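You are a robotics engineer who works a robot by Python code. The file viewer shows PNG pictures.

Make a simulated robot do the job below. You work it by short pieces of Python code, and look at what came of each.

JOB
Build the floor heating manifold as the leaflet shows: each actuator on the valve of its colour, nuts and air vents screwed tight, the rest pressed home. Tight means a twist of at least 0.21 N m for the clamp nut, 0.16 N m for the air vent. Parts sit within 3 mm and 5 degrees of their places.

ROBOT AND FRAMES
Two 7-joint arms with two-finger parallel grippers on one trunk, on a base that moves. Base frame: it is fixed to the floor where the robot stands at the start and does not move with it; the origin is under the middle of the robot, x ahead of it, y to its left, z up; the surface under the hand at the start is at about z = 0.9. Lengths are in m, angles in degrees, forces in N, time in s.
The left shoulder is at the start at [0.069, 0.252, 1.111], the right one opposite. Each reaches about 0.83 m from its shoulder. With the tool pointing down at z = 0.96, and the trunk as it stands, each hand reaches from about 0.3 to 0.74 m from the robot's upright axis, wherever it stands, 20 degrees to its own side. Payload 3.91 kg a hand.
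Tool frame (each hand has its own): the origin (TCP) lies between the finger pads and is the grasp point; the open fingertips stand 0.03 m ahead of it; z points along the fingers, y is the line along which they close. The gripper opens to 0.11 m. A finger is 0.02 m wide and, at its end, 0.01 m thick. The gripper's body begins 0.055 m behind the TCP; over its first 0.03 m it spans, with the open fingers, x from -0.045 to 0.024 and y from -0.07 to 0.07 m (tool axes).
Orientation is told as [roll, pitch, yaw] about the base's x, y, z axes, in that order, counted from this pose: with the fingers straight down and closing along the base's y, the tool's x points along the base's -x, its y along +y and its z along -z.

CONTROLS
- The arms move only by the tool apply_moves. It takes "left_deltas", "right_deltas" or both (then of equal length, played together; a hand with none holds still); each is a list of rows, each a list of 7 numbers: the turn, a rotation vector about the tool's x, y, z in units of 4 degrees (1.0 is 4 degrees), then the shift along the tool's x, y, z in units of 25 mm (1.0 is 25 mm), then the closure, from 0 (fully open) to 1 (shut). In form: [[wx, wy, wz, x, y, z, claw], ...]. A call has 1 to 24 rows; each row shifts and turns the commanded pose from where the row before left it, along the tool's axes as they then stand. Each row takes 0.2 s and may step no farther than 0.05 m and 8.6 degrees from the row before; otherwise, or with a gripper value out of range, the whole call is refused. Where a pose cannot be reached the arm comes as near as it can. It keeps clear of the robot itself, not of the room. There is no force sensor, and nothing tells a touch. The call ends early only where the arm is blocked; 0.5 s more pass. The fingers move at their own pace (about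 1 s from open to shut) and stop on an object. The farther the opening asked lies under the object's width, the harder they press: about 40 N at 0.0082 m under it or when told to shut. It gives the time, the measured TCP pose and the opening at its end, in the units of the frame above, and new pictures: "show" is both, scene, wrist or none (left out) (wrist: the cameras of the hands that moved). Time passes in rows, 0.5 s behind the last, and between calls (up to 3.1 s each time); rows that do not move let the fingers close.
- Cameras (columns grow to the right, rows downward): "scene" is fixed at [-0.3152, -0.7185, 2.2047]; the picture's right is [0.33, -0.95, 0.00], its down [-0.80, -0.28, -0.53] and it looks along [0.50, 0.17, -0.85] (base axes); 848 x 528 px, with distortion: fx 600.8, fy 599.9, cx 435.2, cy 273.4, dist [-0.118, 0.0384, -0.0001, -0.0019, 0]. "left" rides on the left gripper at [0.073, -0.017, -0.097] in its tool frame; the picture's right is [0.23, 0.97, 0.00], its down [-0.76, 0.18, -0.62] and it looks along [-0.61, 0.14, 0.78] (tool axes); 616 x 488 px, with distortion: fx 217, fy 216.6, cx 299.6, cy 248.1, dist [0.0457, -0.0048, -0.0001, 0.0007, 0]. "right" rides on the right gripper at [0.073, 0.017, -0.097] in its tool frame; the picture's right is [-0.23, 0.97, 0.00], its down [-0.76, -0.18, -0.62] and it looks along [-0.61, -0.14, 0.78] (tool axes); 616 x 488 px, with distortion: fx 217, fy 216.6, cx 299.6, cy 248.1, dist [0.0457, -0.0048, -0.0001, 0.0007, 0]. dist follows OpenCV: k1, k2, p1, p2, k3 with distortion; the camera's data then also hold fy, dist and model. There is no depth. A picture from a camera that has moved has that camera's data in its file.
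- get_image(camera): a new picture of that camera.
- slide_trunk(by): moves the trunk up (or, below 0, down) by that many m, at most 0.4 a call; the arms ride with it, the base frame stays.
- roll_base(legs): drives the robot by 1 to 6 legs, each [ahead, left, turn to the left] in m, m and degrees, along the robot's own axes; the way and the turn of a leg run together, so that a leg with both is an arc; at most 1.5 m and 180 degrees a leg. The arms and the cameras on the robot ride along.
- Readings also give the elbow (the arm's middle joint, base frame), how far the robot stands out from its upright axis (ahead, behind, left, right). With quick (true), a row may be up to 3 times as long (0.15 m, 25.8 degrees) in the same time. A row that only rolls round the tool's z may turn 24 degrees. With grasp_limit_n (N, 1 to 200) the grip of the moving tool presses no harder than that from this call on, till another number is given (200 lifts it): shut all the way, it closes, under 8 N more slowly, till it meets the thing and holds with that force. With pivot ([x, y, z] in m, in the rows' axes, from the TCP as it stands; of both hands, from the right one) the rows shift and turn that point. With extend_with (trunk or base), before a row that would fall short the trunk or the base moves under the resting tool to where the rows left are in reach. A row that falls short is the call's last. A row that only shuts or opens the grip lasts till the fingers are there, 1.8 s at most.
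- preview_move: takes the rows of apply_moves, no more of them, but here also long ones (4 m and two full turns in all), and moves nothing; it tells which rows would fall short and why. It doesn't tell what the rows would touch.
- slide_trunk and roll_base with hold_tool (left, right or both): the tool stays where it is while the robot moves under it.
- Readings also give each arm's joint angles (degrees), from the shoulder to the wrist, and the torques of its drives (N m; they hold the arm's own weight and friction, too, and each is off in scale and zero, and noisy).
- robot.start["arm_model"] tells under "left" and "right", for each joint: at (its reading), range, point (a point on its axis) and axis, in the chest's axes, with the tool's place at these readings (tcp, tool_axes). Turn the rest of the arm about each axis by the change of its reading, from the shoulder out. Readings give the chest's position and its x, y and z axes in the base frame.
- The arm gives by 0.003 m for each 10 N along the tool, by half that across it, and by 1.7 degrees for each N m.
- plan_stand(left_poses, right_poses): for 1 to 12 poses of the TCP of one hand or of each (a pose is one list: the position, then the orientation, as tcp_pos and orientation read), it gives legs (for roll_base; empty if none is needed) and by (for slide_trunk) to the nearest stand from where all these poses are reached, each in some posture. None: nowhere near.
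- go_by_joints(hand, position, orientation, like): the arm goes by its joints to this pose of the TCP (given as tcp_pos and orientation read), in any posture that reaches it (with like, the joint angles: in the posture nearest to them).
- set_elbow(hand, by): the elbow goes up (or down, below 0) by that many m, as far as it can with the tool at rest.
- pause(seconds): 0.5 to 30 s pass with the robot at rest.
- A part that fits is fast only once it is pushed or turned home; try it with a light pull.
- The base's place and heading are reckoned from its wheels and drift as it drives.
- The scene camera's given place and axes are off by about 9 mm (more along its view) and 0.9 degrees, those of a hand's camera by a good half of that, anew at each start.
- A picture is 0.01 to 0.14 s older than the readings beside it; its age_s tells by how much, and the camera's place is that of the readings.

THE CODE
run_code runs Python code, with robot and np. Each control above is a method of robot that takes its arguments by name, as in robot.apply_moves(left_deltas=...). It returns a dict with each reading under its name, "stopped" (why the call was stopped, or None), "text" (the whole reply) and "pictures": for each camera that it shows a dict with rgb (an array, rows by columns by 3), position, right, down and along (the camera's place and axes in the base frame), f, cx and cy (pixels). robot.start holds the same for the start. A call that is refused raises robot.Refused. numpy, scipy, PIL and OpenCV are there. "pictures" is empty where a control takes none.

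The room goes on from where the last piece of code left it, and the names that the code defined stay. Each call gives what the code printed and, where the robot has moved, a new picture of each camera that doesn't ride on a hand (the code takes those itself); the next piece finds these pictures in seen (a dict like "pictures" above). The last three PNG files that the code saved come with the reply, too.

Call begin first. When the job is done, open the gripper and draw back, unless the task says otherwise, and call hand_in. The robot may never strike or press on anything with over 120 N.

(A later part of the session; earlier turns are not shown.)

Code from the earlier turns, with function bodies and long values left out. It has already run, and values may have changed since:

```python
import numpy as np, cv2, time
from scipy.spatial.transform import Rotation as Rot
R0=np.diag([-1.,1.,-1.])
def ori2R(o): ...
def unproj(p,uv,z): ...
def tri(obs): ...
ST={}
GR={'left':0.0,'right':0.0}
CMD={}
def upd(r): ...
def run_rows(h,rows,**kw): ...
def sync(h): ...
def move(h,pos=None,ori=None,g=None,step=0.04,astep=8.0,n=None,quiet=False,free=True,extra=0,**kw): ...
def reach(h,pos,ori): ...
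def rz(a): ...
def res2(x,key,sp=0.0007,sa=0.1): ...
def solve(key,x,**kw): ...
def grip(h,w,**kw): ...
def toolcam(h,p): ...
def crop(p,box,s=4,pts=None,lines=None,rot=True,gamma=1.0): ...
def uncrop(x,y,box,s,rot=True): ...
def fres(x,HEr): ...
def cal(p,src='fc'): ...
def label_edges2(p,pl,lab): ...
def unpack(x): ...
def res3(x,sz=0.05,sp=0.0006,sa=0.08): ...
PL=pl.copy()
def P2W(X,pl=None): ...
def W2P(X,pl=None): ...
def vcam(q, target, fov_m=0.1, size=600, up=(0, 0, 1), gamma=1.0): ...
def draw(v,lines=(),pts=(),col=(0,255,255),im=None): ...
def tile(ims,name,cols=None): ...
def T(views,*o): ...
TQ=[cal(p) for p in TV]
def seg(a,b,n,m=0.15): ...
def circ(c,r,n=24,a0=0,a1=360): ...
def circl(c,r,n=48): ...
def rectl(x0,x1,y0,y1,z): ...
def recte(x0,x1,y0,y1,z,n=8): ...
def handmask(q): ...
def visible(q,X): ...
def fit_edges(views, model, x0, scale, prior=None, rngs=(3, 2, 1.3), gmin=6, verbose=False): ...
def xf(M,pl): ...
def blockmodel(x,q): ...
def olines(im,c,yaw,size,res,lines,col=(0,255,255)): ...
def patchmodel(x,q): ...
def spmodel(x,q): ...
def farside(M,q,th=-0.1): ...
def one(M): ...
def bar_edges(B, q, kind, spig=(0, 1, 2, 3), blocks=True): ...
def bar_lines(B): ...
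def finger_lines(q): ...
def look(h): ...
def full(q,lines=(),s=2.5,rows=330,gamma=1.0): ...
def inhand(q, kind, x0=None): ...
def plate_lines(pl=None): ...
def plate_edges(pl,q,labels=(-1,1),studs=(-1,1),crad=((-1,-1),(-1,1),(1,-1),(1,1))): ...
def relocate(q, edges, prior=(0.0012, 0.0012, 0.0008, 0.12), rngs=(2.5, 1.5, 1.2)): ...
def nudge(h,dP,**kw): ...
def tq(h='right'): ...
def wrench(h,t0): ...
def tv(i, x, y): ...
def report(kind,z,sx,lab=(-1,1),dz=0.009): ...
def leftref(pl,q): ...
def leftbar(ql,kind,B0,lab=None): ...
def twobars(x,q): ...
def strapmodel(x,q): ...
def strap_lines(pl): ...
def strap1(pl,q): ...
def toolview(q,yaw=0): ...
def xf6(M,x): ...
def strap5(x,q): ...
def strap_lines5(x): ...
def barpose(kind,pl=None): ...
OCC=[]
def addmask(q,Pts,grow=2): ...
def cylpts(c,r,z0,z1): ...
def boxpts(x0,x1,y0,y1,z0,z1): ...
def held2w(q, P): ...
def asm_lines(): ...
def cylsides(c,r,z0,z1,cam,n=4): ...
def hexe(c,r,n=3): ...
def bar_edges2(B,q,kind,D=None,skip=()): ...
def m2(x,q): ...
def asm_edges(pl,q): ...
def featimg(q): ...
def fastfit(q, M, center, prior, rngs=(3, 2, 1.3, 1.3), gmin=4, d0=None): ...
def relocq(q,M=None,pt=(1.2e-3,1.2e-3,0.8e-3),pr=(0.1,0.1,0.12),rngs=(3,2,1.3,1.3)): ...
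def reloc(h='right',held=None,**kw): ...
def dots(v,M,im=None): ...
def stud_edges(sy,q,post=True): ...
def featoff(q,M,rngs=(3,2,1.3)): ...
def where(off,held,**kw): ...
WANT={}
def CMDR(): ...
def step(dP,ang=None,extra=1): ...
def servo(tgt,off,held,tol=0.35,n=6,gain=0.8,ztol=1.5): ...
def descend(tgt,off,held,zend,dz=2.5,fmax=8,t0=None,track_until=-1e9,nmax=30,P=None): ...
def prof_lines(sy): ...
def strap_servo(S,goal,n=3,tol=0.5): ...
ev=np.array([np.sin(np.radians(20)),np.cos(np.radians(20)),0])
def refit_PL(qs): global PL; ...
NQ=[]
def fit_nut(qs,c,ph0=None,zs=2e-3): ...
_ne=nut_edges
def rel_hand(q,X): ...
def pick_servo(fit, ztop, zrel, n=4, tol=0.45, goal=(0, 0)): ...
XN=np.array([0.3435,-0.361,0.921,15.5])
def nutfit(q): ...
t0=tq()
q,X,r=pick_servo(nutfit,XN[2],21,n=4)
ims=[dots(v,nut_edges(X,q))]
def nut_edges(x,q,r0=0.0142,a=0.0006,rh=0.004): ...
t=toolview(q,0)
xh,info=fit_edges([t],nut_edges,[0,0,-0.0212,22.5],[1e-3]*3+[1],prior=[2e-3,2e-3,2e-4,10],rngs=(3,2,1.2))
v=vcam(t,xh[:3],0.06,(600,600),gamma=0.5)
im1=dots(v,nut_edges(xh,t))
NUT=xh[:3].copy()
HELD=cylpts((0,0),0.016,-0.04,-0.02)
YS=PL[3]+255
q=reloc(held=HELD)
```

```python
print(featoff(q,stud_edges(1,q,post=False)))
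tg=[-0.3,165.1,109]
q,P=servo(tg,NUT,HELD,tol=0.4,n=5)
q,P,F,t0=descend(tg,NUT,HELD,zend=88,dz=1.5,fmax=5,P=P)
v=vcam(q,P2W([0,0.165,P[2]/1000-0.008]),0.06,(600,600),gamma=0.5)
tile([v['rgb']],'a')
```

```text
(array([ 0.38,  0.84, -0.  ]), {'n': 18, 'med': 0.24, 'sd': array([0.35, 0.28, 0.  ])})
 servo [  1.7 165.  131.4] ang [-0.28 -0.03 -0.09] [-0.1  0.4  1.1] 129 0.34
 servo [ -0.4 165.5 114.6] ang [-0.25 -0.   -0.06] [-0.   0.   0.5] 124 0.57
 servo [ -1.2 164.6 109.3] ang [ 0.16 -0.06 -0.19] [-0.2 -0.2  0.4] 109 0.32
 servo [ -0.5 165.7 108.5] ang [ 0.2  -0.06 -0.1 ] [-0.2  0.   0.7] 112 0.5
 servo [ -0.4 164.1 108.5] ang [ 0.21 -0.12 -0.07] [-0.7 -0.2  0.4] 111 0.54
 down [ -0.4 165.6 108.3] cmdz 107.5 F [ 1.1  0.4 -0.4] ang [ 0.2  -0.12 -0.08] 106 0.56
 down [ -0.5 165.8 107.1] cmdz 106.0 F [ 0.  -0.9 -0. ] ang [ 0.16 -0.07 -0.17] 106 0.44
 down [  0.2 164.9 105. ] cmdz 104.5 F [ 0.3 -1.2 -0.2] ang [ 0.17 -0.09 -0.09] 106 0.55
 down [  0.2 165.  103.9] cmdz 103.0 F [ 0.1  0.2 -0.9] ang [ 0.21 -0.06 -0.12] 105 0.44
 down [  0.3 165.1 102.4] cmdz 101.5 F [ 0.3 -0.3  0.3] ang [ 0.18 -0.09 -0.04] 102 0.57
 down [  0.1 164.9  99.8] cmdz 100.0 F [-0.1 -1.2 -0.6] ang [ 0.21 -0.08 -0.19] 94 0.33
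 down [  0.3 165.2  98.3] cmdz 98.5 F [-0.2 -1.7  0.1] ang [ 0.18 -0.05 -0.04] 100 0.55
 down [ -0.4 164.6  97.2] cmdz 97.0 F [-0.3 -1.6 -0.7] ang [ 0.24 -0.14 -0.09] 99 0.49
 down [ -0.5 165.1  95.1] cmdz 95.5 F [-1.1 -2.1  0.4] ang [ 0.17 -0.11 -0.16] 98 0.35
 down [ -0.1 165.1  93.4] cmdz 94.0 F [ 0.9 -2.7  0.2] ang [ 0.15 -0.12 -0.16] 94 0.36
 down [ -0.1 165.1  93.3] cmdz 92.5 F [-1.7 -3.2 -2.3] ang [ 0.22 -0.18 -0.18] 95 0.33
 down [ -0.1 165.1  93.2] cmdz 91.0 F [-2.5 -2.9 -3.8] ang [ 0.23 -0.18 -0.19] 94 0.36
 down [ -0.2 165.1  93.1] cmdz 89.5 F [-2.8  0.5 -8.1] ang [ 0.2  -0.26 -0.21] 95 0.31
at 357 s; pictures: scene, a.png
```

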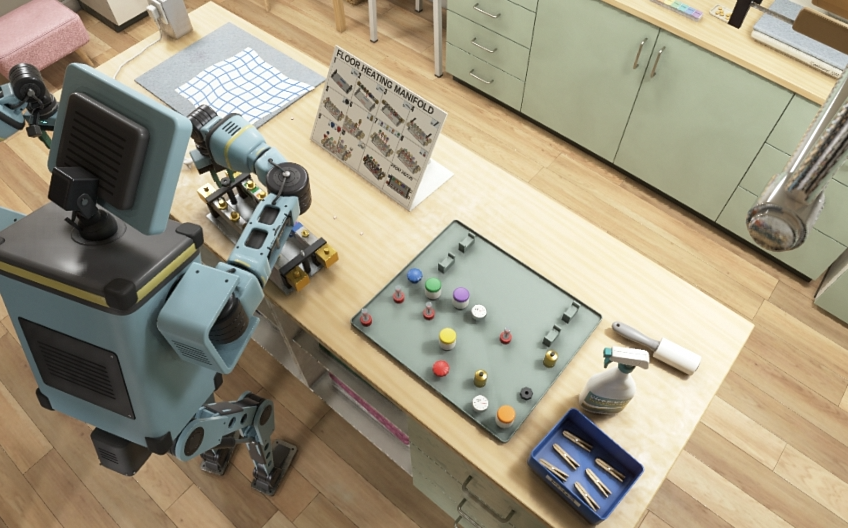

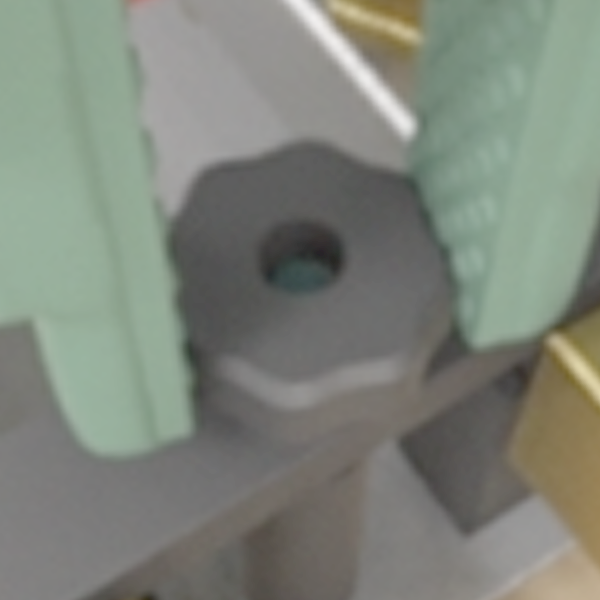

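```python
lib11=r'''
def roll(deg,dz=0.0,rate=12,extra=0):
    h='right'; n=int(max(1,np.ceil(abs(deg)/rate))); p,R=CMD[h]
    rows=[[0,0,deg/n/4,0,0,0,GR[h]] for i in range(n)]
    if dz: rows=[[0,0,0,0,0,-dz/25,GR[h]]]+rows
    rows+=[[0,0,0,0,0,0,GR[h]]]*extra
    r=run_rows(h,rows)
    CMD[h]=(p+R[:,2]*(-dz/1000),R@Rot.from_euler('z',deg,degrees=True).as_matrix())
    WANT['R']=WANT['R']@Rot.from_euler('z',deg,degrees=True).as_matrix()
    if r['stopped'] or 'short' in r['text']: print('!!',r['text'][:300])
    return r
def nut_phase(q,z):
    t=toolview(q,0); x,info=fit_edges([t],nut_edges,np.r_[NUT[:2],z,22.5],[1e-3]*3+[1],prior=[1e-3,1e-3,2e-4,10],rngs=(2,1.2)); return x
def screwlog(off,held,t0,tag=''):
    q,P,a=where(off,held); F=wrench('right',t0); Fp=F[:3]@rz(PL[3]); t7=tq()[6]-t0[6]
    print(tag,'q7',ST['right_joint angles'][6],'P',P.round(1),'cmdz',round(W2P(CMD['right'][0])[2]*1000+off[2]*1000,1),'F',Fp.round(1),'t7',round(t7,2),'ang',a.round(2),'w',ST['right_gripper_width'],q['shift'],q['info']['n'])
    return q,P,Fp,t7,a
'''
open('lib11.py','w').write(lib11); exec(lib11)
print(t0,tq())
tot=0
for i in range(8):
    roll(15); tot+=15
    q,P,Fp,t7,a=screwlog(NUT,HELD,t0,tot)
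    if abs(t7)>0.2: break
```

```text
[19.79 -0.01  7.93  0.69  0.02  0.    0.04] [15.46 -1.55  5.48  1.2   0.68 -0.02  0.06]
15 q7 -139.9 P [ -0.  165.1  93.3] cmdz 89.5 F [-2.8  0.8 -6.7] t7 0.03 ang [ 0.08 -0.2  -0.01] w 0.0269 [ 0.9 -0.5  1.6] 153
30 q7 -125.1 P [ -0.4 164.8  92.7] cmdz 89.5 F [-4.  -2.1 -5.7] t7 0.01 ang [ 0.27 -0.2   0.17] w 0.0269 [-0.2 -0.6  1.1] 169
45 q7 -109.9 P [ -0.5 164.8  92.4] cmdz 89.5 F [-3.6 -0.6 -6.8] t7 0.0 ang [ 0.09 -0.35  0.1 ] w 0.0269 [-0.2 -0.1  0.7] 143
60 q7 -95.0 P [  0.3 165.5  93.7] cmdz 89.5 F [-3.   0.2 -5.5] t7 0.02 ang [ 0.23 -0.27  0.05] w 0.0269 [ 1.  -0.2  1.6] 164
75 q7 -80.0 P [ -0.2 165.1  92.9] cmdz 89.5 F [-3.4 -0.  -5.8] t7 0.07 ang [ 0.15 -0.29  0.06] w 0.0269 [0.5 0.1 1.3] 168
90 q7 -64.7 P [ -0.4 165.   93. ] cmdz 89.5 F [-4.3  1.1 -6.3] t7 -0.01 ang [ 0.22 -0.28 -0.11] w 0.0269 [ 0.2 -0.7  1.4] 147
105 q7 -50.0 P [ -0.3 165.1  93. ] cmdz 89.5 F [-3.2  2.4 -9. ] t7 0.04 ang [ 0.04 -0.33  0.04] w 0.0269 [ 0.8 -0.4  1.2] 132
120 q7 -35.0 P [ -0.5 165.   93.1] cmdz 89.5 F [-4.3 -2.7 -5.8] t7 0.03 ang [ 0.12 -0.27  0.16] w 0.0269 [ 0.2 -0.4  1.4] 109
at 362 s; pictures: scene
```

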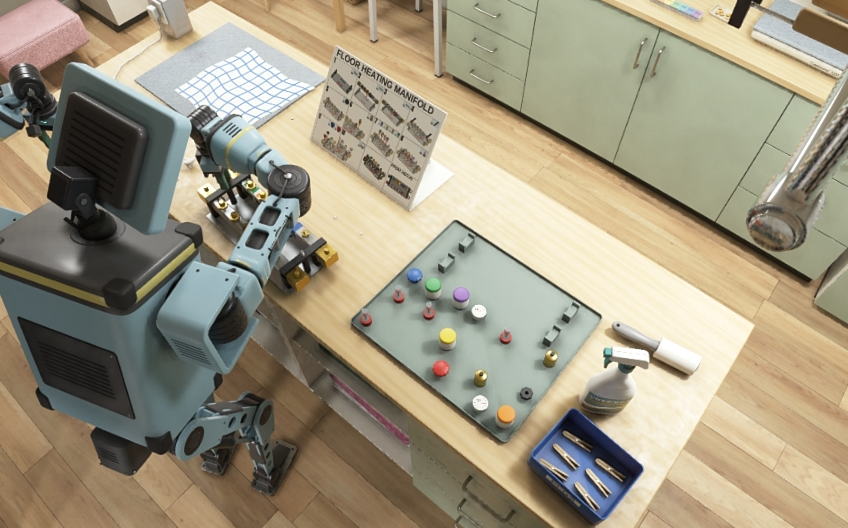

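```python
for i in range(13):
    if ST['right_joint angles'][6]>150: break
    roll(15); tot+=15
    q,P,Fp,t7,a=screwlog(NUT,HELD,t0,tot)
    if abs(t7)>0.2: break
v=vcam(q,P2W([0,0.165,P[2]/1000-0.008]),0.06,(600,600),gamma=0.5)
tile([v['rgb']],'a')
```

```text
135 q7 -20.0 P [ -0.4 164.9  93.2] cmdz 89.5 F [-3.4  2.9 -7.8] t7 0.0 ang [ 0.23 -0.31  0.18] w 0.0269 [ 0.2 -0.3  1.9] 97
150 q7 -4.9 P [ -0.1 165.   92.5] cmdz 89.5 F [-3.2 -0.1 -7.8] t7 -0.01 ang [ 0.27 -0.25 -0.09] w 0.0269 [0.4 0.2 1.4] 82
165 q7 10.0 P [ -0.5 164.8  92.9] cmdz 89.5 F [-2.3  0.4 -6.9] t7 0.02 ang [ 0.29 -0.28  0.22] w 0.0269 [ 0.2 -0.4  1.3] 88
180 q7 25.1 P [ -0.9 164.9  92.5] cmdz 89.5 F [-1.8  1.  -5.9] t7 0.02 ang [ 0.21 -0.48  0.24] w 0.0269 [-0.5 -0.3  1.5] 115
195 q7 40.1 P [ -0.8 164.9  92.5] cmdz 89.5 F [-3.7  2.2 -6.9] t7 0.0 ang [ 0.06 -0.25  0.07] w 0.0269 [ 0.  -0.6  1.4] 140
210 q7 54.9 P [ -0.8 164.8  92.2] cmdz 89.5 F [-2.5  1.7 -6.1] t7 0.04 ang [ 0.15 -0.26  0.32] w 0.0269 [-0.2 -0.4  0.9] 137
225 q7 69.8 P [ -0.7 165.3  92.6] cmdz 89.5 F [-2.   1.6 -7. ] t7 0.01 ang [ 0.23 -0.27  0.34] w 0.0269 [0.1 0.4 1.5] 158
240 q7 84.8 P [ -0.8 165.6  93. ] cmdz 89.5 F [-2.5 -1.2 -6.8] t7 -0.02 ang [ 0.21 -0.38  0.3 ] w 0.0269 [-0.4  0.3  1.4] 164
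255 q7 99.8 P [ -0.8 165.1  91.9] cmdz 89.5 F [-3.1  0.4 -6.1] t7 0.02 ang [ 0.09 -0.31  0.21] w 0.0269 [-0.8 -0.7  0.9] 197
270 q7 114.8 P [ -0.8 165.7  92.2] cmdz 89.5 F [-4.3  2.9 -6. ] t7 0.05 ang [ 0.17 -0.36  0.12] w 0.0269 [-0.5  0.2  0.9] 173
285 q7 129.7 P [ -0.8 165.8  91.9] cmdz 89.5 F [-4.5 -2.2 -6.2] t7 0.04 ang [ 0.14 -0.24  0.36] w 0.0269 [0.  0.1 0.7] 183
300 q7 144.7 P [ -0.9 165.6  91.9] cmdz 89.5 F [-5.8 -2.6 -6.3] t7 0.05 ang [ 0.23 -0.26  0.19] w 0.0269 [-0.3 -0.1  0.3] 107
315 q7 159.7 P [ -0.8 165.   91.7] cmdz 89.5 F [-6.2 -2.6 -6.4] t7 -0.01 ang [ 0.22 -0.26  0.24] w 0.0269 [-0.2 -0.8  0.3] 66
at 372 s; pictures: scene, a.png
```

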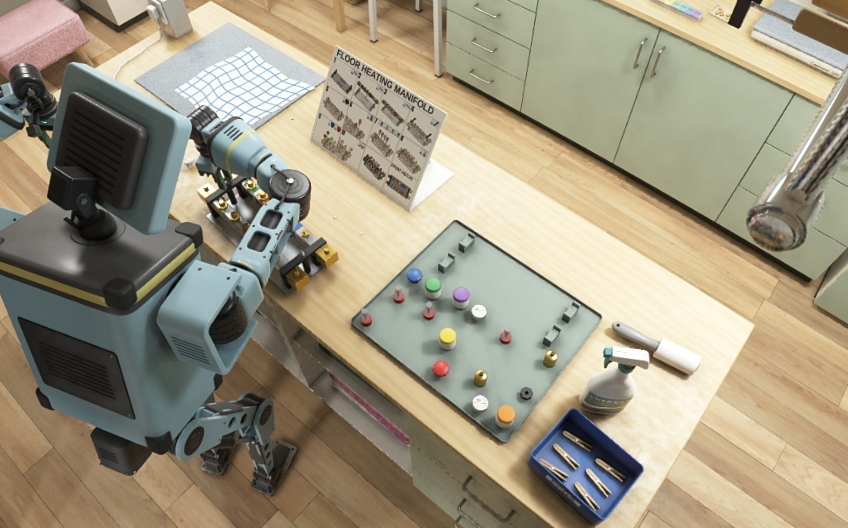

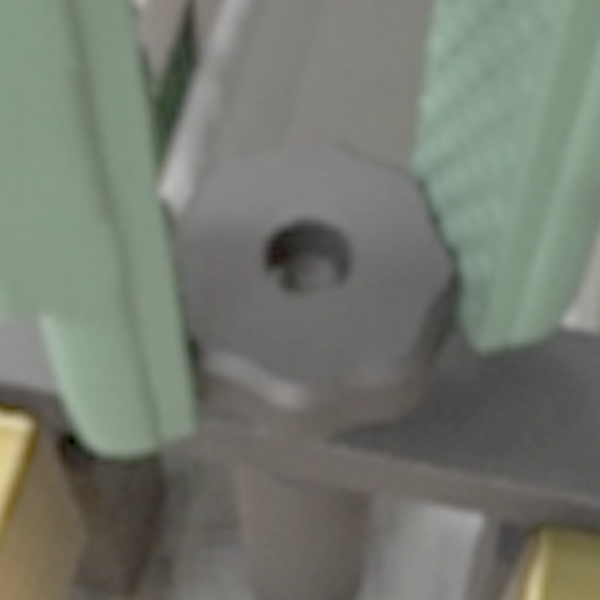

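```python
step([0.5,0,5]); screwlog(NUT,HELD,t0,'pull')
step([0,0,-2.8]); screwlog(NUT,HELD,t0,'rest')
def rewind(deg,wopen,lim=25):
    grip('right',wopen)
    roll(-deg,rate=22.5,extra=1)
    q,P,a=where(NUT,HELD); print('rewound',P.round(1),a.round(2),ST['right_joint angles'][6])
    return P
P=rewind(315,0.038)
step([-0.3-P[0],165.1-P[1],91.7-P[2]],extra=2); q,P,a=where(NUT,HELD); print(P,a); t0=tq()
print(grip('right',0,grasp_limit_n=25))
step([0,0,-1.5])
tot=0
for i in range(21):
    if ST['right_joint angles'][6]>150: break
    roll(15); tot+=15
    if i%3==2: q,P,Fp,t7,a=screwlog(NUT,HELD,t0,tot)
    if abs(tq()[6]-t0[6])>0.17: print('torque',tq()[6]-t0[6],tot); break
```

```text
pull q7 160.0 P [ -0.7 165.   92.1] cmdz 94.5 F [-5.4 -6.3  2.9] t7 0.0 ang [ 0.22 -0.27  0.16] w 0.0269 [-0.3 -0.8 -1. ] 67
rest q7 159.8 P [ -0.7 165.   91.8] cmdz 91.7 F [-4.3 -4.7 -2.9] t7 -0.08 ang [ 0.23 -0.26  0.17] w 0.0269 [-0.3 -0.8 -0.4] 67
rewound [ -1.  165.9  91.6] [0.34 0.1  0.3 ] -155.0
[  0.2494 165.6706  91.6558] [ 0.3587  0.11   -0.0085]
0.0269
45 q7 -109.7 P [ -0.3 164.9  90.9] cmdz 90.3 F [-3.4 -0.4 -4.4] t7 0.0 ang [ 0.17 -0.27 -0.06] w 0.0269 [-0.4  0.   0.1] 144
90 q7 -64.9 P [ -0.1 165.   91.4] cmdz 90.3 F [-1.3  3.6 -3.2] t7 -0.01 ang [ 0.1  -0.13 -0.01] w 0.0269 [-0.2  0.   0.6] 145
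135 q7 -19.8 P [ -0.3 164.7  91.9] cmdz 90.3 F [-4.5 -1.  -4.6] t7 0.03 ang [ 0.18 -0.27  0.11] w 0.0269 [-0.2 -0.1  0.9] 99
180 q7 25.4 P [ -0.8 164.8  91.1] cmdz 90.3 F [-2.1  1.3 -1.2] t7 0.04 ang [ 0.2  -0.28 -0.15] w 0.0269 [-0.8 -0.2  0.6] 117
225 q7 70.1 P [ -0.9 165.4  91.4] cmdz 90.3 F [-0.7  3.6 -2.3] t7 0.02 ang [ 0.06 -0.24 -0.11] w 0.0269 [-0.3 -0.1  0.9] 161
270 q7 114.9 P [ -0.9 165.8  91.1] cmdz 90.3 F [-0.9  0.4 -2.3] t7 -0.03 ang [ 0.21 -0.15  0.15] w 0.0269 [-0.5  0.2  0.4] 170
315 q7 159.9 P [ -0.8 165.1  90.2] cmdz 90.3 F [-1.5 -0.1 -0.7] t7 0.0 ang [-0.04 -0.01 -0.03] w 0.0269 [-1.  -0.1  0.1] 65
at 394 s; pictures: scene
```

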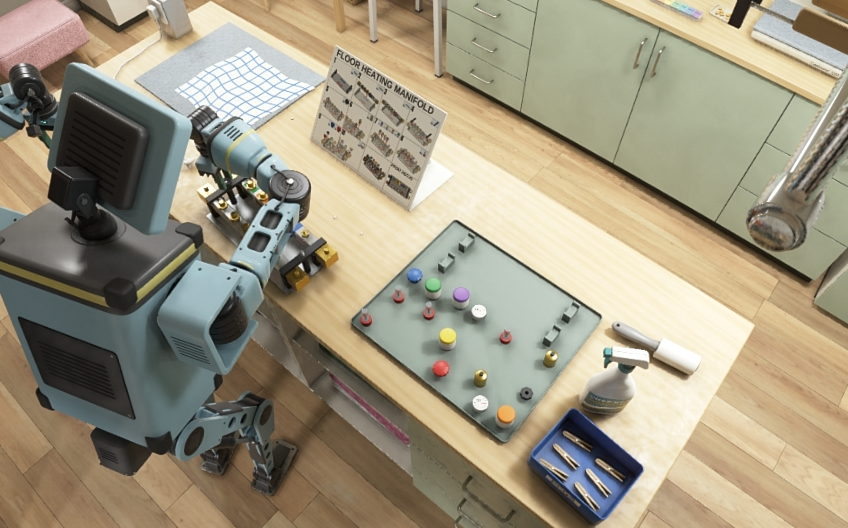

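```python
P=rewind(315,0.038)
step([-0.4-P[0],165.1-P[1],90.5-P[2]],extra=2); q,P,a=where(NUT,HELD); print(P,a); t0=tq()
T7B=0.04
print(grip('right',0,grasp_limit_n=25))
step([0,0,-1.5])
tot=0; log=[]
for i in range(40):
    if ST['right_joint angles'][6]>155: break
    roll(9); tot+=9; log.append(round(tq()[6]-T7B,2))
    if i%5==4: q,P,Fp,t7,a=screwlog(NUT,HELD,t0,tot)
    if abs(tq()[6]-T7B)>0.15: print('torque',tq()[6]-T7B,tot); break
print(log); q,P,Fp,t7,a=screwlog(NUT,HELD,t0,tot)
```

```text
rewound [  0.2 164.4  91.1] [ 0.33 -0.25  0.47] -155.0
[ -0.1926 165.0571  90.1923] [ 0.3207 -0.1646  0.2717]
0.0269
45 q7 -109.7 P [ -0.8 164.7  89.2] cmdz 88.3 F [-0.5 -0.9 -5. ] t7 -0.05 ang [ 0.25 -0.31 -0.07] w 0.0269 [-0.2 -0.3  0. ] 141
90 q7 -65.1 P [ -0.9 165.1  89.4] cmdz 88.3 F [-0.2 -1.4 -4.5] t7 -0.03 ang [ 0.21 -0.18  0.3 ] w 0.0269 [-0.1 -0.6  0.6] 140
135 q7 -19.6 P [ -0.8 165.4  89.6] cmdz 88.3 F [-0.6 -0.9 -3. ] t7 -0.07 ang [ 0.13 -0.28 -0.05] w 0.0269 [-0.3 -0.5  1.2] 94
180 q7 25.4 P [ -0.7 165.6  88.9] cmdz 88.3 F [-3.2 -0.7 -1.7] t7 -0.08 ang [ 0.24 -0.37  0.07] w 0.0269 [-0.3 -0.1  0.3] 118
225 q7 70.0 P [ -0.2 165.6  89. ] cmdz 88.3 F [-3.7 -1.2 -3.4] t7 -0.05 ang [ 0.2  -0.38  0.25] w 0.0269 [0.  0.1 0.6] 152
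270 q7 114.8 P [ -0.1 165.7  88.8] cmdz 88.3 F [-6.  -1.7 -3.1] t7 -0.02 ang [ 0.08 -0.26  0.03] w 0.0269 [0.1 0.2 0.7] 170
315 q7 160.0 P [ -0.6 164.4  88.2] cmdz 88.3 F [-6.  -3.8 -3.7] t7 -0.01 ang [ 0.11 -0.21 -0.16] w 0.0269 [-0.1 -0.5  0. ] 64
[np.float64(-0.03), np.float64(0.03), np.float64(-0.04), np.float64(0.0), np.float64(0.0), np.float64(0.04), np.float64(0.01), np.float64(-0.02), np.float64(0.03), np.float64(0.02), np.float64(-0.01), np.float64(0.01), np.float64(-0.03), np.float64(0.04), np.float64(-0.02), np.float64(0.03), np.float64(0.01), np.float64(-0.02), np.float64(-0.04), np.float64(-0.03), np.float64(0.0), np.float64(0.02), np.float64(0.01), np.float64(0.02), np.float64(0.0), np.float64(0.03), np.float64(0.01), np.float64(-0.03), np.float64(0.03), np.float64(0.03), np.float64(-0.01), np.float64(0.06), np.float64(0.0), np.float64(0.02), np.float64(0.04)]
315 q7 160.0 P [ -0.6 164.4  88.2] cmdz 88.3 F [-6.  -3.8 -3.7] t7 -0.01 ang [ 0.11 -0.2  -0.14] w 0.0269 [-0.1 -0.5  0. ] 66
at 419 s; pictures: scene
```

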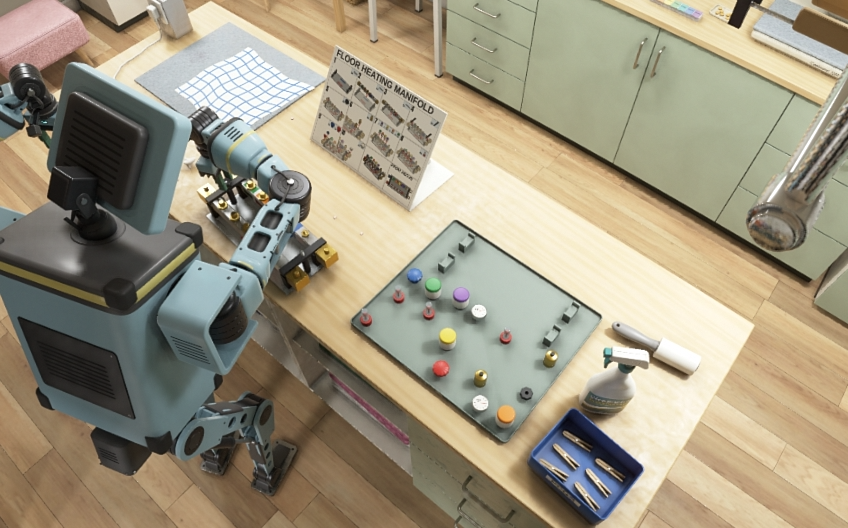

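```python
def nut_z(q,sy,z0,ph):
    c=P2W([-0.0003,sy*0.165,z0/1000]); q=dict(q); q.pop('mask',None)
    x,info=fit_edges([q],lambda x,q:one(circ(x,0.004,16)),c,[1e-3]*3,prior=[2e-4,2e-4,3e-3],rngs=(3,2,1.2)); return (W2P(x)*1000).round(1),info
def stroke(off,held,t0,stop=0.15,da=9,every=5,qmax=155):
    tot=0; log=[]
    for i in range(60):
        if ST['right_joint angles'][6]>qmax: break
        roll(da); tot+=da; log.append(int(round((tq()[6]-T7B)*100)))
        if i%every==every-1: screwlog(off,held,t0,tot)
        if abs(tq()[6]-T7B)>stop: print('torque',tq()[6]-T7B,tot); break
    print(log); return tot,abs(tq()[6]-T7B)>stop
P=rewind(315,0.038); q,P,a=where(NUT,HELD); print('nut',nut_z(q,1,89,0))
step([-0.3-P[0],165.1-P[1],88.8-P[2]],extra=2); q,P,a=where(NUT,HELD); print(P,a); t0=tq()
v=vcam(q,P2W([0,0.165,0.082]),0.06,(600,600),gamma=0.5); tile([v['rgb']],'a')
print(grip('right',0,grasp_limit_n=25))
step([0,0,-1.2])
stroke(NUT,HELD,t0,every=7)
```

```text
rewound [ -0.8 165.4  88. ] [0.25 0.2  0.04] -154.8
nut (array([ -0.2, 164.9,  86. ]), {'n': 11, 'med': 0.3})
[ -0.7419 165.1914  88.997 ] [ 0.2262  0.0475 -0.0647]
0.0269
63 q7 -91.9 P [  0.  165.4  89.1] cmdz 88.0 F [-2.5  2.7 -4. ] t7 0.02 ang [ 0.1  -0.26 -0.09] w 0.0269 [ 0.4 -0.5  1.2] 166
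126 q7 -29.0 P [ -0.7 165.3  88.4] cmdz 88.0 F [-0.6  3.5 -0.3] t7 0.03 ang [ 0.02 -0.18  0.18] w 0.0269 [ 0.  -0.2  0.5] 109
189 q7 34.1 P [ -0.6 165.1  88.2] cmdz 88.0 F [-2.8  2.6 -1.4] t7 -0.01 ang [-0.09 -0.1   0.02] w 0.0269 [-0.4 -0.4  0.3] 132
252 q7 96.7 P [ -0.5 165.9  88.4] cmdz 88.0 F [-0.3  3.1 -0.4] t7 0.05 ang [ 0.01 -0.02  0.09] w 0.0269 [-0.5 -0.   0.6] 186
315 q7 159.4 P [ -0.6 164.7  87.7] cmdz 88.0 F [-0.8  0.   6.1] t7 0.04 ang [-0.01  0.06  0.2 ] w 0.0269 [-0.6 -0.7 -0.6] 63
[5, 4, 0, 0, 1, 0, 0, 0, 6, -3, 1, 0, -1, 1, 2, 4, 3, 2, -5, -4, -3, 3, 1, 3, 2, -2, 2, 3, -1, 0, -4, -5, -1, -3, 2]
at 446 s; pictures: scene, a.png
```

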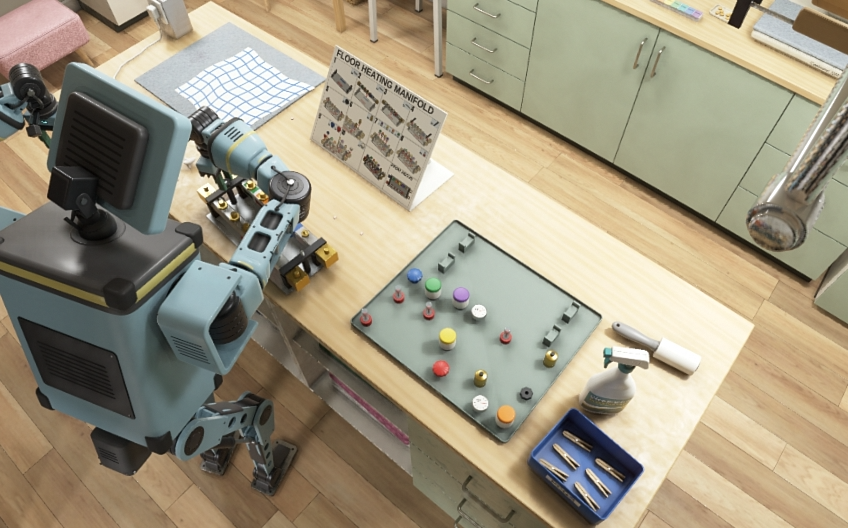

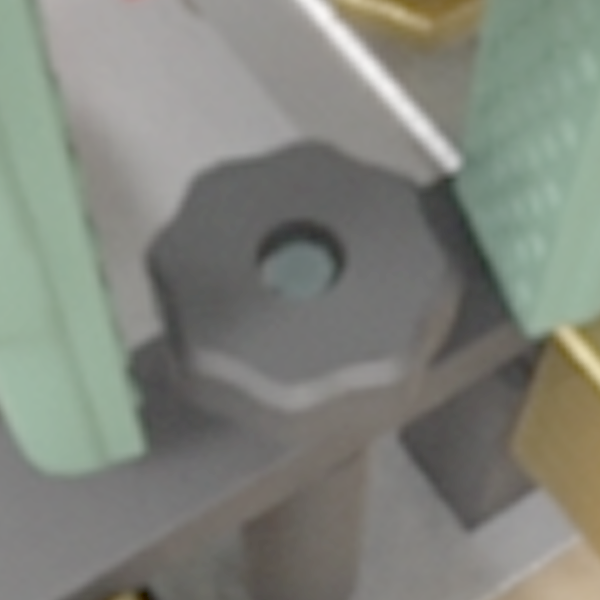

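```python
P=rewind(315,0.038)
step([-0.3-P[0],165.1-P[1],87.6-P[2]],extra=2); q,P,a=where(NUT,HELD); print(P,a); t0=tq()
v=vcam(q,P2W([0,0.165,0.082]),0.06,(600,600),gamma=0.5); tile([v['rgb']],'a')
print(grip('right',0,grasp_limit_n=25))
step([0,0,-1.5])
stroke(NUT,HELD,t0,every=7)
```

```text
rewound [ -0.7 165.7  88.1] [ 0.28 -0.18  0.23] -154.8
[  0.0318 164.9132  87.9353] [ 0.2754 -0.1562  0.211 ]
0.0271
63 q7 -91.9 P [ -0.5 165.3  87.8] cmdz 86.0 F [-0.4  1.1 -3.6] t7 0.02 ang [ 0.19 -0.26  0.07] w 0.0271 [ 0.7 -0.   1.4] 161
126 q7 -28.9 P [ -1.  165.6  87.2] cmdz 86.0 F [-1.1  0.8 -2.6] t7 0.08 ang [ 0.19 -0.18 -0.06] w 0.0271 [-0.3 -0.3  0.8] 113
189 q7 33.7 P [ -0.5 165.6  86.8] cmdz 86.0 F [-1.8 -0.7 -5.2] t7 0.19 ang [ 0.15 -0.27  0.34] w 0.0271 [-0.3 -0.2  0.3] 133
torque 0.16999999999999998 189
[-4, 4, 4, 3, 0, 0, 0, 6, 2, 0, -1, -2, -4, 6, 3, 3, 6, 9, 9, 15, 17]
at 464 s; pictures: scene, a.png
```

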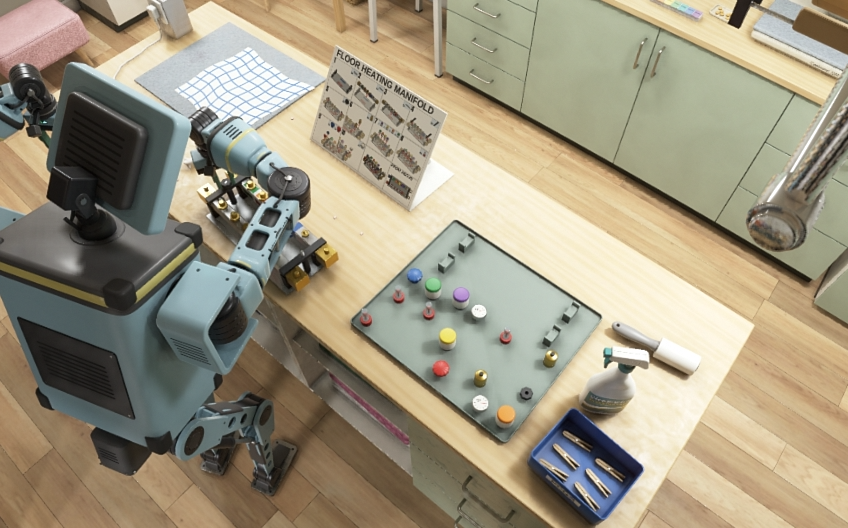

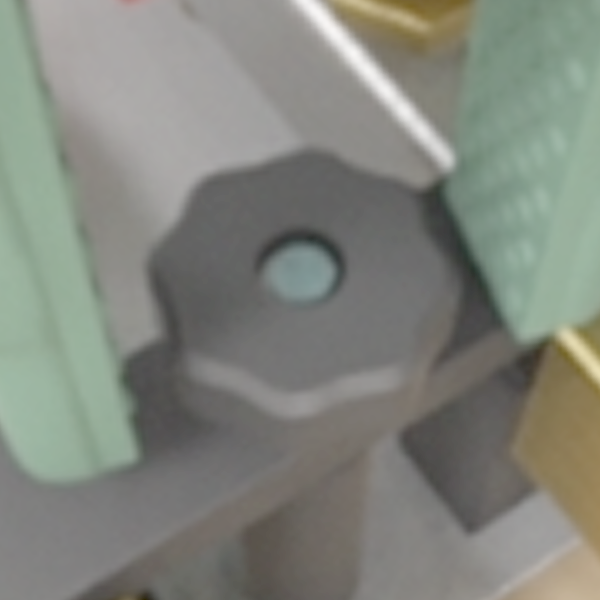

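```python
def t7avg(n=5):
    v=[]
    for i in range(n):
        run_rows('right',[[0,0,0,0,0,0,GR['right']]]); v.append(tq()[6])
    return np.mean(v)-T7B,np.std(v)
def tighten(goal,off,held,t0,da=6,nmax=14):
    for i in range(nmax):
        m,s=t7avg(); print('t7 %.3f +- %.3f'%(m,s),'q7',ST['right_joint angles'][6],'w',ST['right_gripper_width'])
        if m>=goal or ST['right_joint angles'][6]>163: break
        roll(da)
    screwlog(off,held,t0,'end'); return m
T7B=0.05
tighten(0.31,NUT,HELD,t0)
```

```text
t7 0.072 +- 0.041 q7 33.9 w 0.0271
t7 0.066 +- 0.035 q7 39.9 w 0.0271
t7 0.060 +- 0.033 q7 45.9 w 0.0271
t7 0.068 +- 0.032 q7 51.8 w 0.0271
t7 0.084 +- 0.052 q7 57.7 w 0.0271
t7 0.118 +- 0.052 q7 64.0 w 0.0271
t7 0.106 +- 0.037 q7 69.8 w 0.0271
t7 0.112 +- 0.029 q7 76.2 w 0.0271
t7 0.122 +- 0.047 q7 81.7 w 0.0271
t7 0.132 +- 0.048 q7 87.7 w 0.0272
t7 0.122 +- 0.063 q7 93.9 w 0.0272
t7 0.138 +- 0.076 q7 99.8 w 0.0272
t7 0.122 +- 0.053 q7 105.8 w 0.0272
t7 0.176 +- 0.063 q7 111.8 w 0.0272
end q7 117.3 P [ -0.2 165.7  86.6] cmdz 86.0 F [-3.8  1.  -1.2] t7 0.39 ang [ 0.07 -0.2   0.73] w 0.0272 [0.  0.4 0.2] 182
at 492 s; pictures: scene
```

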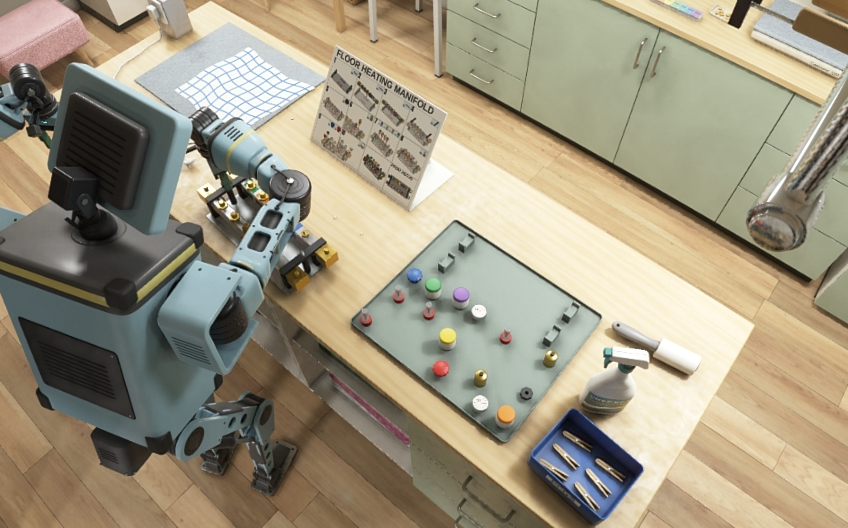

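```python
for i in range(2):
    roll(4); print(tq()[6]-T7B); screwlog(NUT,HELD,t0,'')
roll(-0.4)
grip('right',0.038)
move('right',CMD['right'][0]+[0,0,0.05],step=0.02,extra=2)
q=reloc(); print(q['shift'],q['info'])
v=vcam(q,P2W([0,0.165,0.082]),0.16,(900,600),gamma=0.6); tile([draw(v,asm_lines())],'a')
```

```text
0.38
 q7 121.2 P [ -0.2 164.9  86.1] cmdz 86.0 F [-3.1 -0.  -2.7] t7 0.41 ang [ 0.2  -0.03  0.72] w 0.0272 [-0.3 -0.3  0.3] 195
0.39
 q7 124.9 P [ -0.3 165.6  86.6] cmdz 86.0 F [-4.  -1.1 -3. ] t7 0.42 ang [ 0.11 -0.11  0.92] w 0.0272 [-0.2  0.6  0.3] 195
right tgt [0.5322 0.1581 1.0615] [  0.2   0.1 -50.9] err [ 0.2 -0.5 -0.8] [-0.2  0.1 -0. ] w 0.038 q [ 110    3  -77   78   86 -102  125]
[-0.2 -0.8  0.2] {'n': 231, 'med': 0.3, 'sd': array([0.18, 0.21, 0.29])}
at 495 s; pictures: scene, a.png
```

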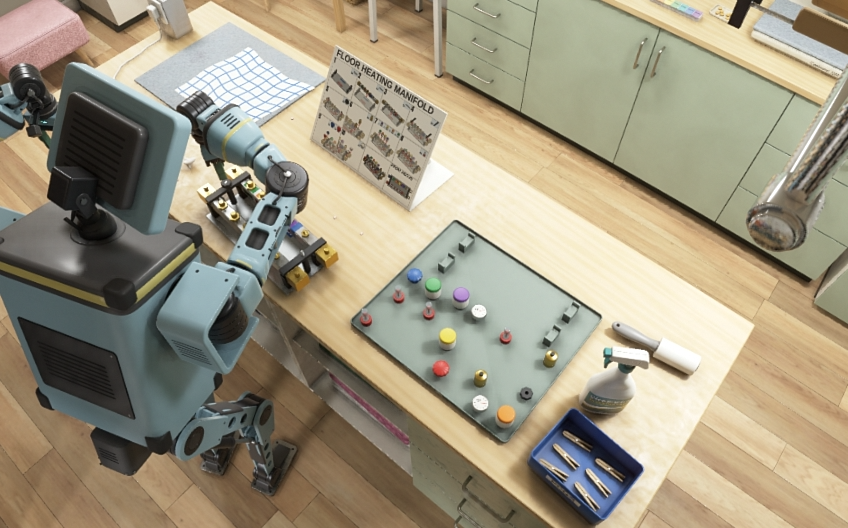

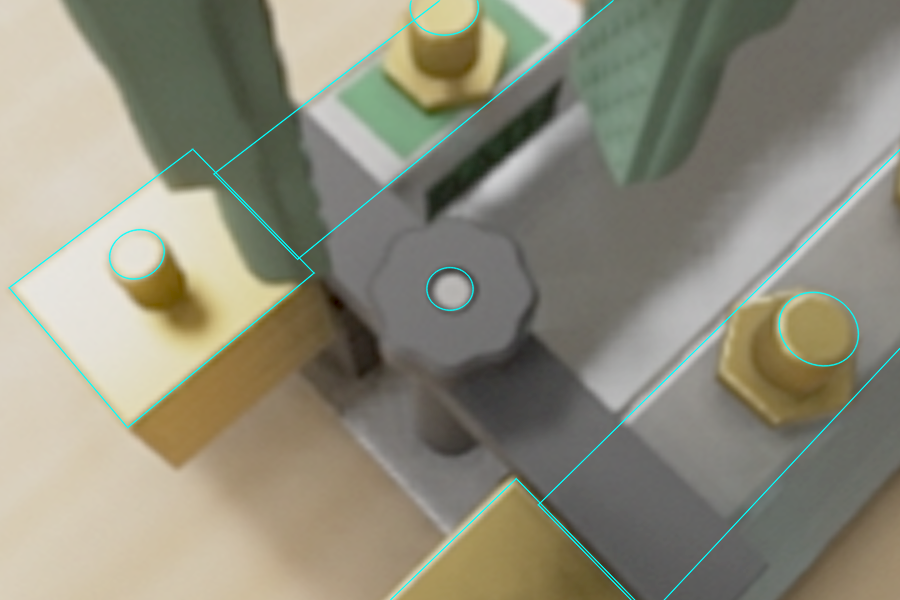

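```python
OCC.append(cylpts((0,0.165),0.016,0.072,0.089))
move('right',P2W([0,0.1,0.19]),[0,0,-25])
move('right',[0.46,-0.15,1.1],[0,0,-20])
r=upd(robot.roll_base(legs=[[float(-0.12*ev[0]),float(-0.12*ev[1]),0]])); print(ST['robot x, y, heading'],r['stopped'])
sync('left'); sync('right')
GR['right']=0.0
move('right',[0.36,-0.55,1.1],[0,0,-30])
NQ=[]
for p_,o in (([0.27,-0.70,1.06],-60),([0.33,-0.73,1.06],-90),([0.25,-0.72,1.03],-20),([0.24,-0.70,1.03],-90)):
    ok,tx=reach('right',p_,[0,0,o])
    if not ok: print('skip',tx[:200]); continue
    move('right',p_,[0,0,o],extra=3); NQ.append(look('right'))
tile([full(q,[],1.5) for q in NQ],'a',2)
```

```text
right tgt [0.5046 0.0989 1.0943] [  0.   0. -25.] err [-1.1 -1.3 -1.1] [ 0.1 -0.4  0.1] w 0.038 q [ 116   14  -80   93   95 -101  104]
right tgt [ 0.46 -0.15  1.1 ] [  0.   0. -20.] err [ 0.1  1.2 -1.3] [-0.1  0.1 -0.2] w 0.038 q [ 118   56  -79  117  101 -103   83]
[0.0013, -0.0032, 0.5] None
right tgt [ 0.36 -0.55  1.1 ] [  0.   0. -30.] err [-0.1 -1.5  1.8] [ 0.1 -0.1 -0.1] w 0.1099 q [ 112   92  -72  103   94 -108   42]
right tgt [ 0.27 -0.7   1.06] [  0.   0. -60.] err [2.6 4.6 1. ] [-0.1  0.1  0.2] w 0.1099 q [ 113  105  -79   89   89 -102   43]
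right tgt [ 0.33 -0.73  1.06] [  0.   0. -90.] err [ 0.   0.1 -1.4] [0.2 0.1 0.1] w 0.1099 q [ 110   93  -78   70   86 -100   67]
right tgt [ 0.25 -0.72  1.03] [  0.   0. -20.] err [ 0.7 -1.5 -2.1] [-0.1 -0.1 -0.3] w 0.1099 q [108 108 -84  86  90 -94  -2]
right tgt [ 0.24 -0.7   1.03] [  0.   0. -90.] err [ 0.5  0.2 -1.6] [-0.3  0.  -0.2] w 0.1099 q [111 111 -86  92  90 -95  72]
at 511 s; pictures: scene, a.png
```

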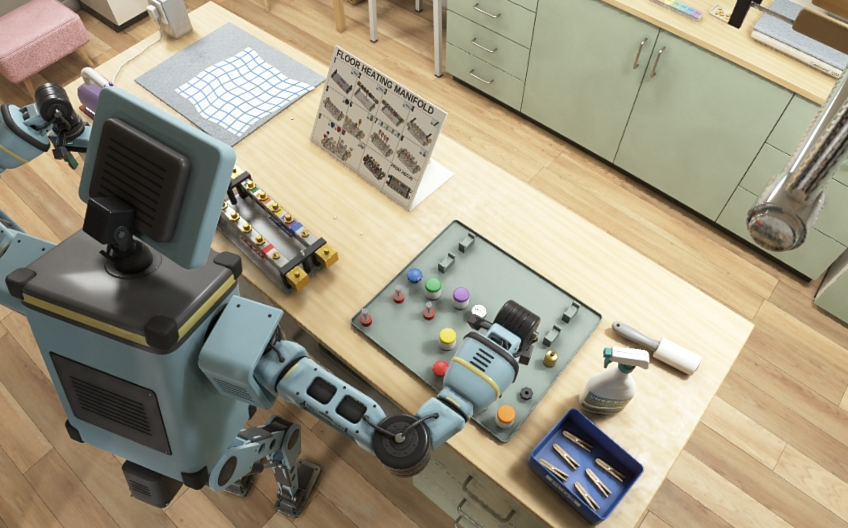

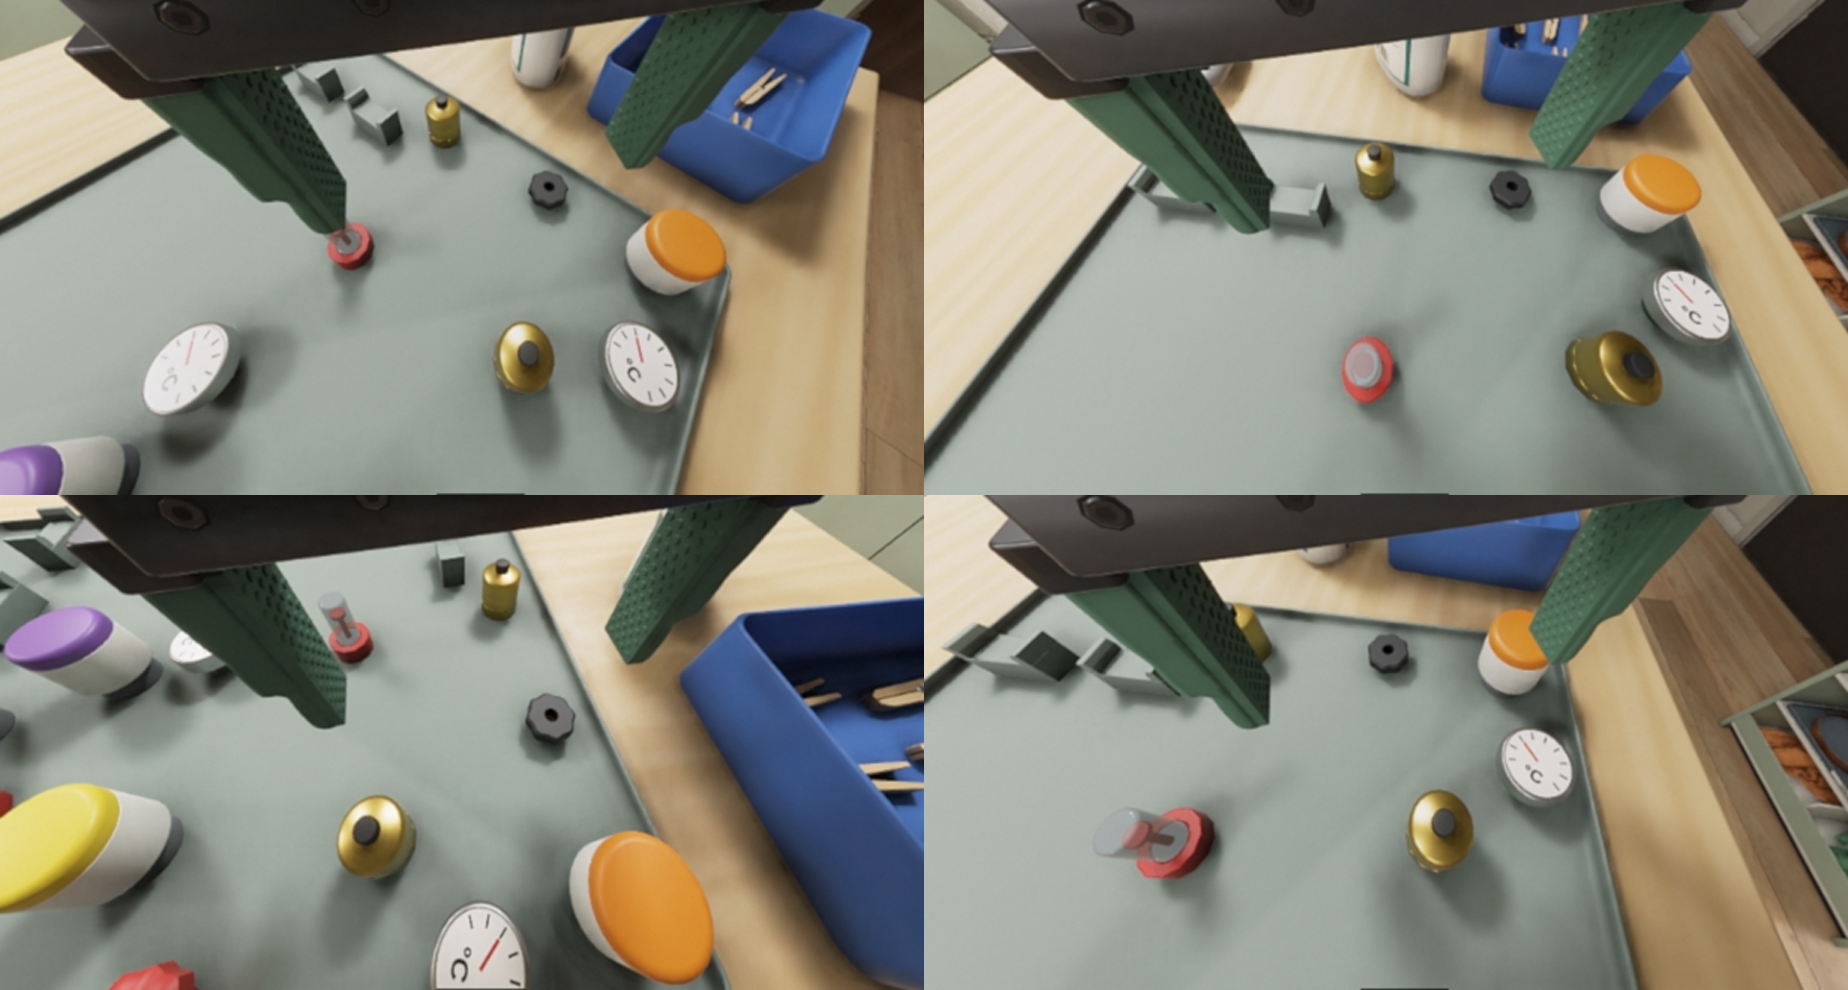

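```python
def unf(x,y,s=1.5): return (615-((x+0.5)/s-0.5),329-((y+0.5)/s-0.5))
print('bin corner',tri([(NQ[0],unf(588,108)),(NQ[2],unf(682,183))]))
print('bottle foot',unproj(NQ[1],unf(1420-924,96),0.9))
c,e=tri([(NQ[0],unf(548,186)),(NQ[1],unf(1512-924,185)),(NQ[2],unf(551,220)),(NQ[3],unf(1388-924,155))]); print(c,e)
XN,info=fit_nut(NQ,c); print(XN,info)
v1,e=tri([(NQ[0],unf(528,354)),(NQ[1],unf(1637-924,365)),(NQ[2],unf(365,335)),(NQ[3],unf(1443-924,327))]); print(v1,e)
v2,e=tri([(NQ[0],unf(441,100)),(NQ[1],unf(1374-924,150)),(NQ[2],unf(502,70))]); print(v2,e)
def ruler(c,q,zs,r): 
    d=np.array(c[:2])-q['position'][:2]; d/=np.linalg.norm(d); nn=np.array([-d[1],d[0]])
    return [np.array([[*(c[:2]+nn*a*s),z] for a in(r,r+0.004)]) for z in zs for s in(-1,1)]
ims=[]
for q_,c_ in((NQ[0],v2),(NQ[2],v2),(TQ[0],v1),(NQ[1],v1)):
    v=vcam(q_,[*c_[:2],0.926],0.06,(460,560),gamma=0.7); ims.append(draw(v,ruler(c_,q_,np.arange(0.9035,0.95,0.01),0.014)))
tile(ims,'a')
```

```text
bin corner (array([ 0.2126, -0.8689,  0.905 ]), [array([ 0. , -0.8]), array([-0.6,  0.9])])
bottle foot [ 0.2753 -0.8883  0.9   ]
[ 0.2381 -0.7632  0.9213] [array([-0.1,  0.2]), array([ 0. , -0.6]), array([-0.1,  0.1]), array([-0.1,  0.2])]
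[ 0.2382 -0.7633  0.9216 14.3028] {'n': 179, 'med': 0.24}
[ 0.237  -0.6524  0.9515] [array([1. , 0.5]), array([-0.9,  0.1]), array([-1.4,  0.7]), array([-0.6, -1.5])]
[ 0.3373 -0.7961  0.9528] [array([0.4, 0.4]), array([-0.3, -0.5]), array([-0.4, -0.1])]
at 511 s; pictures: a.png
```

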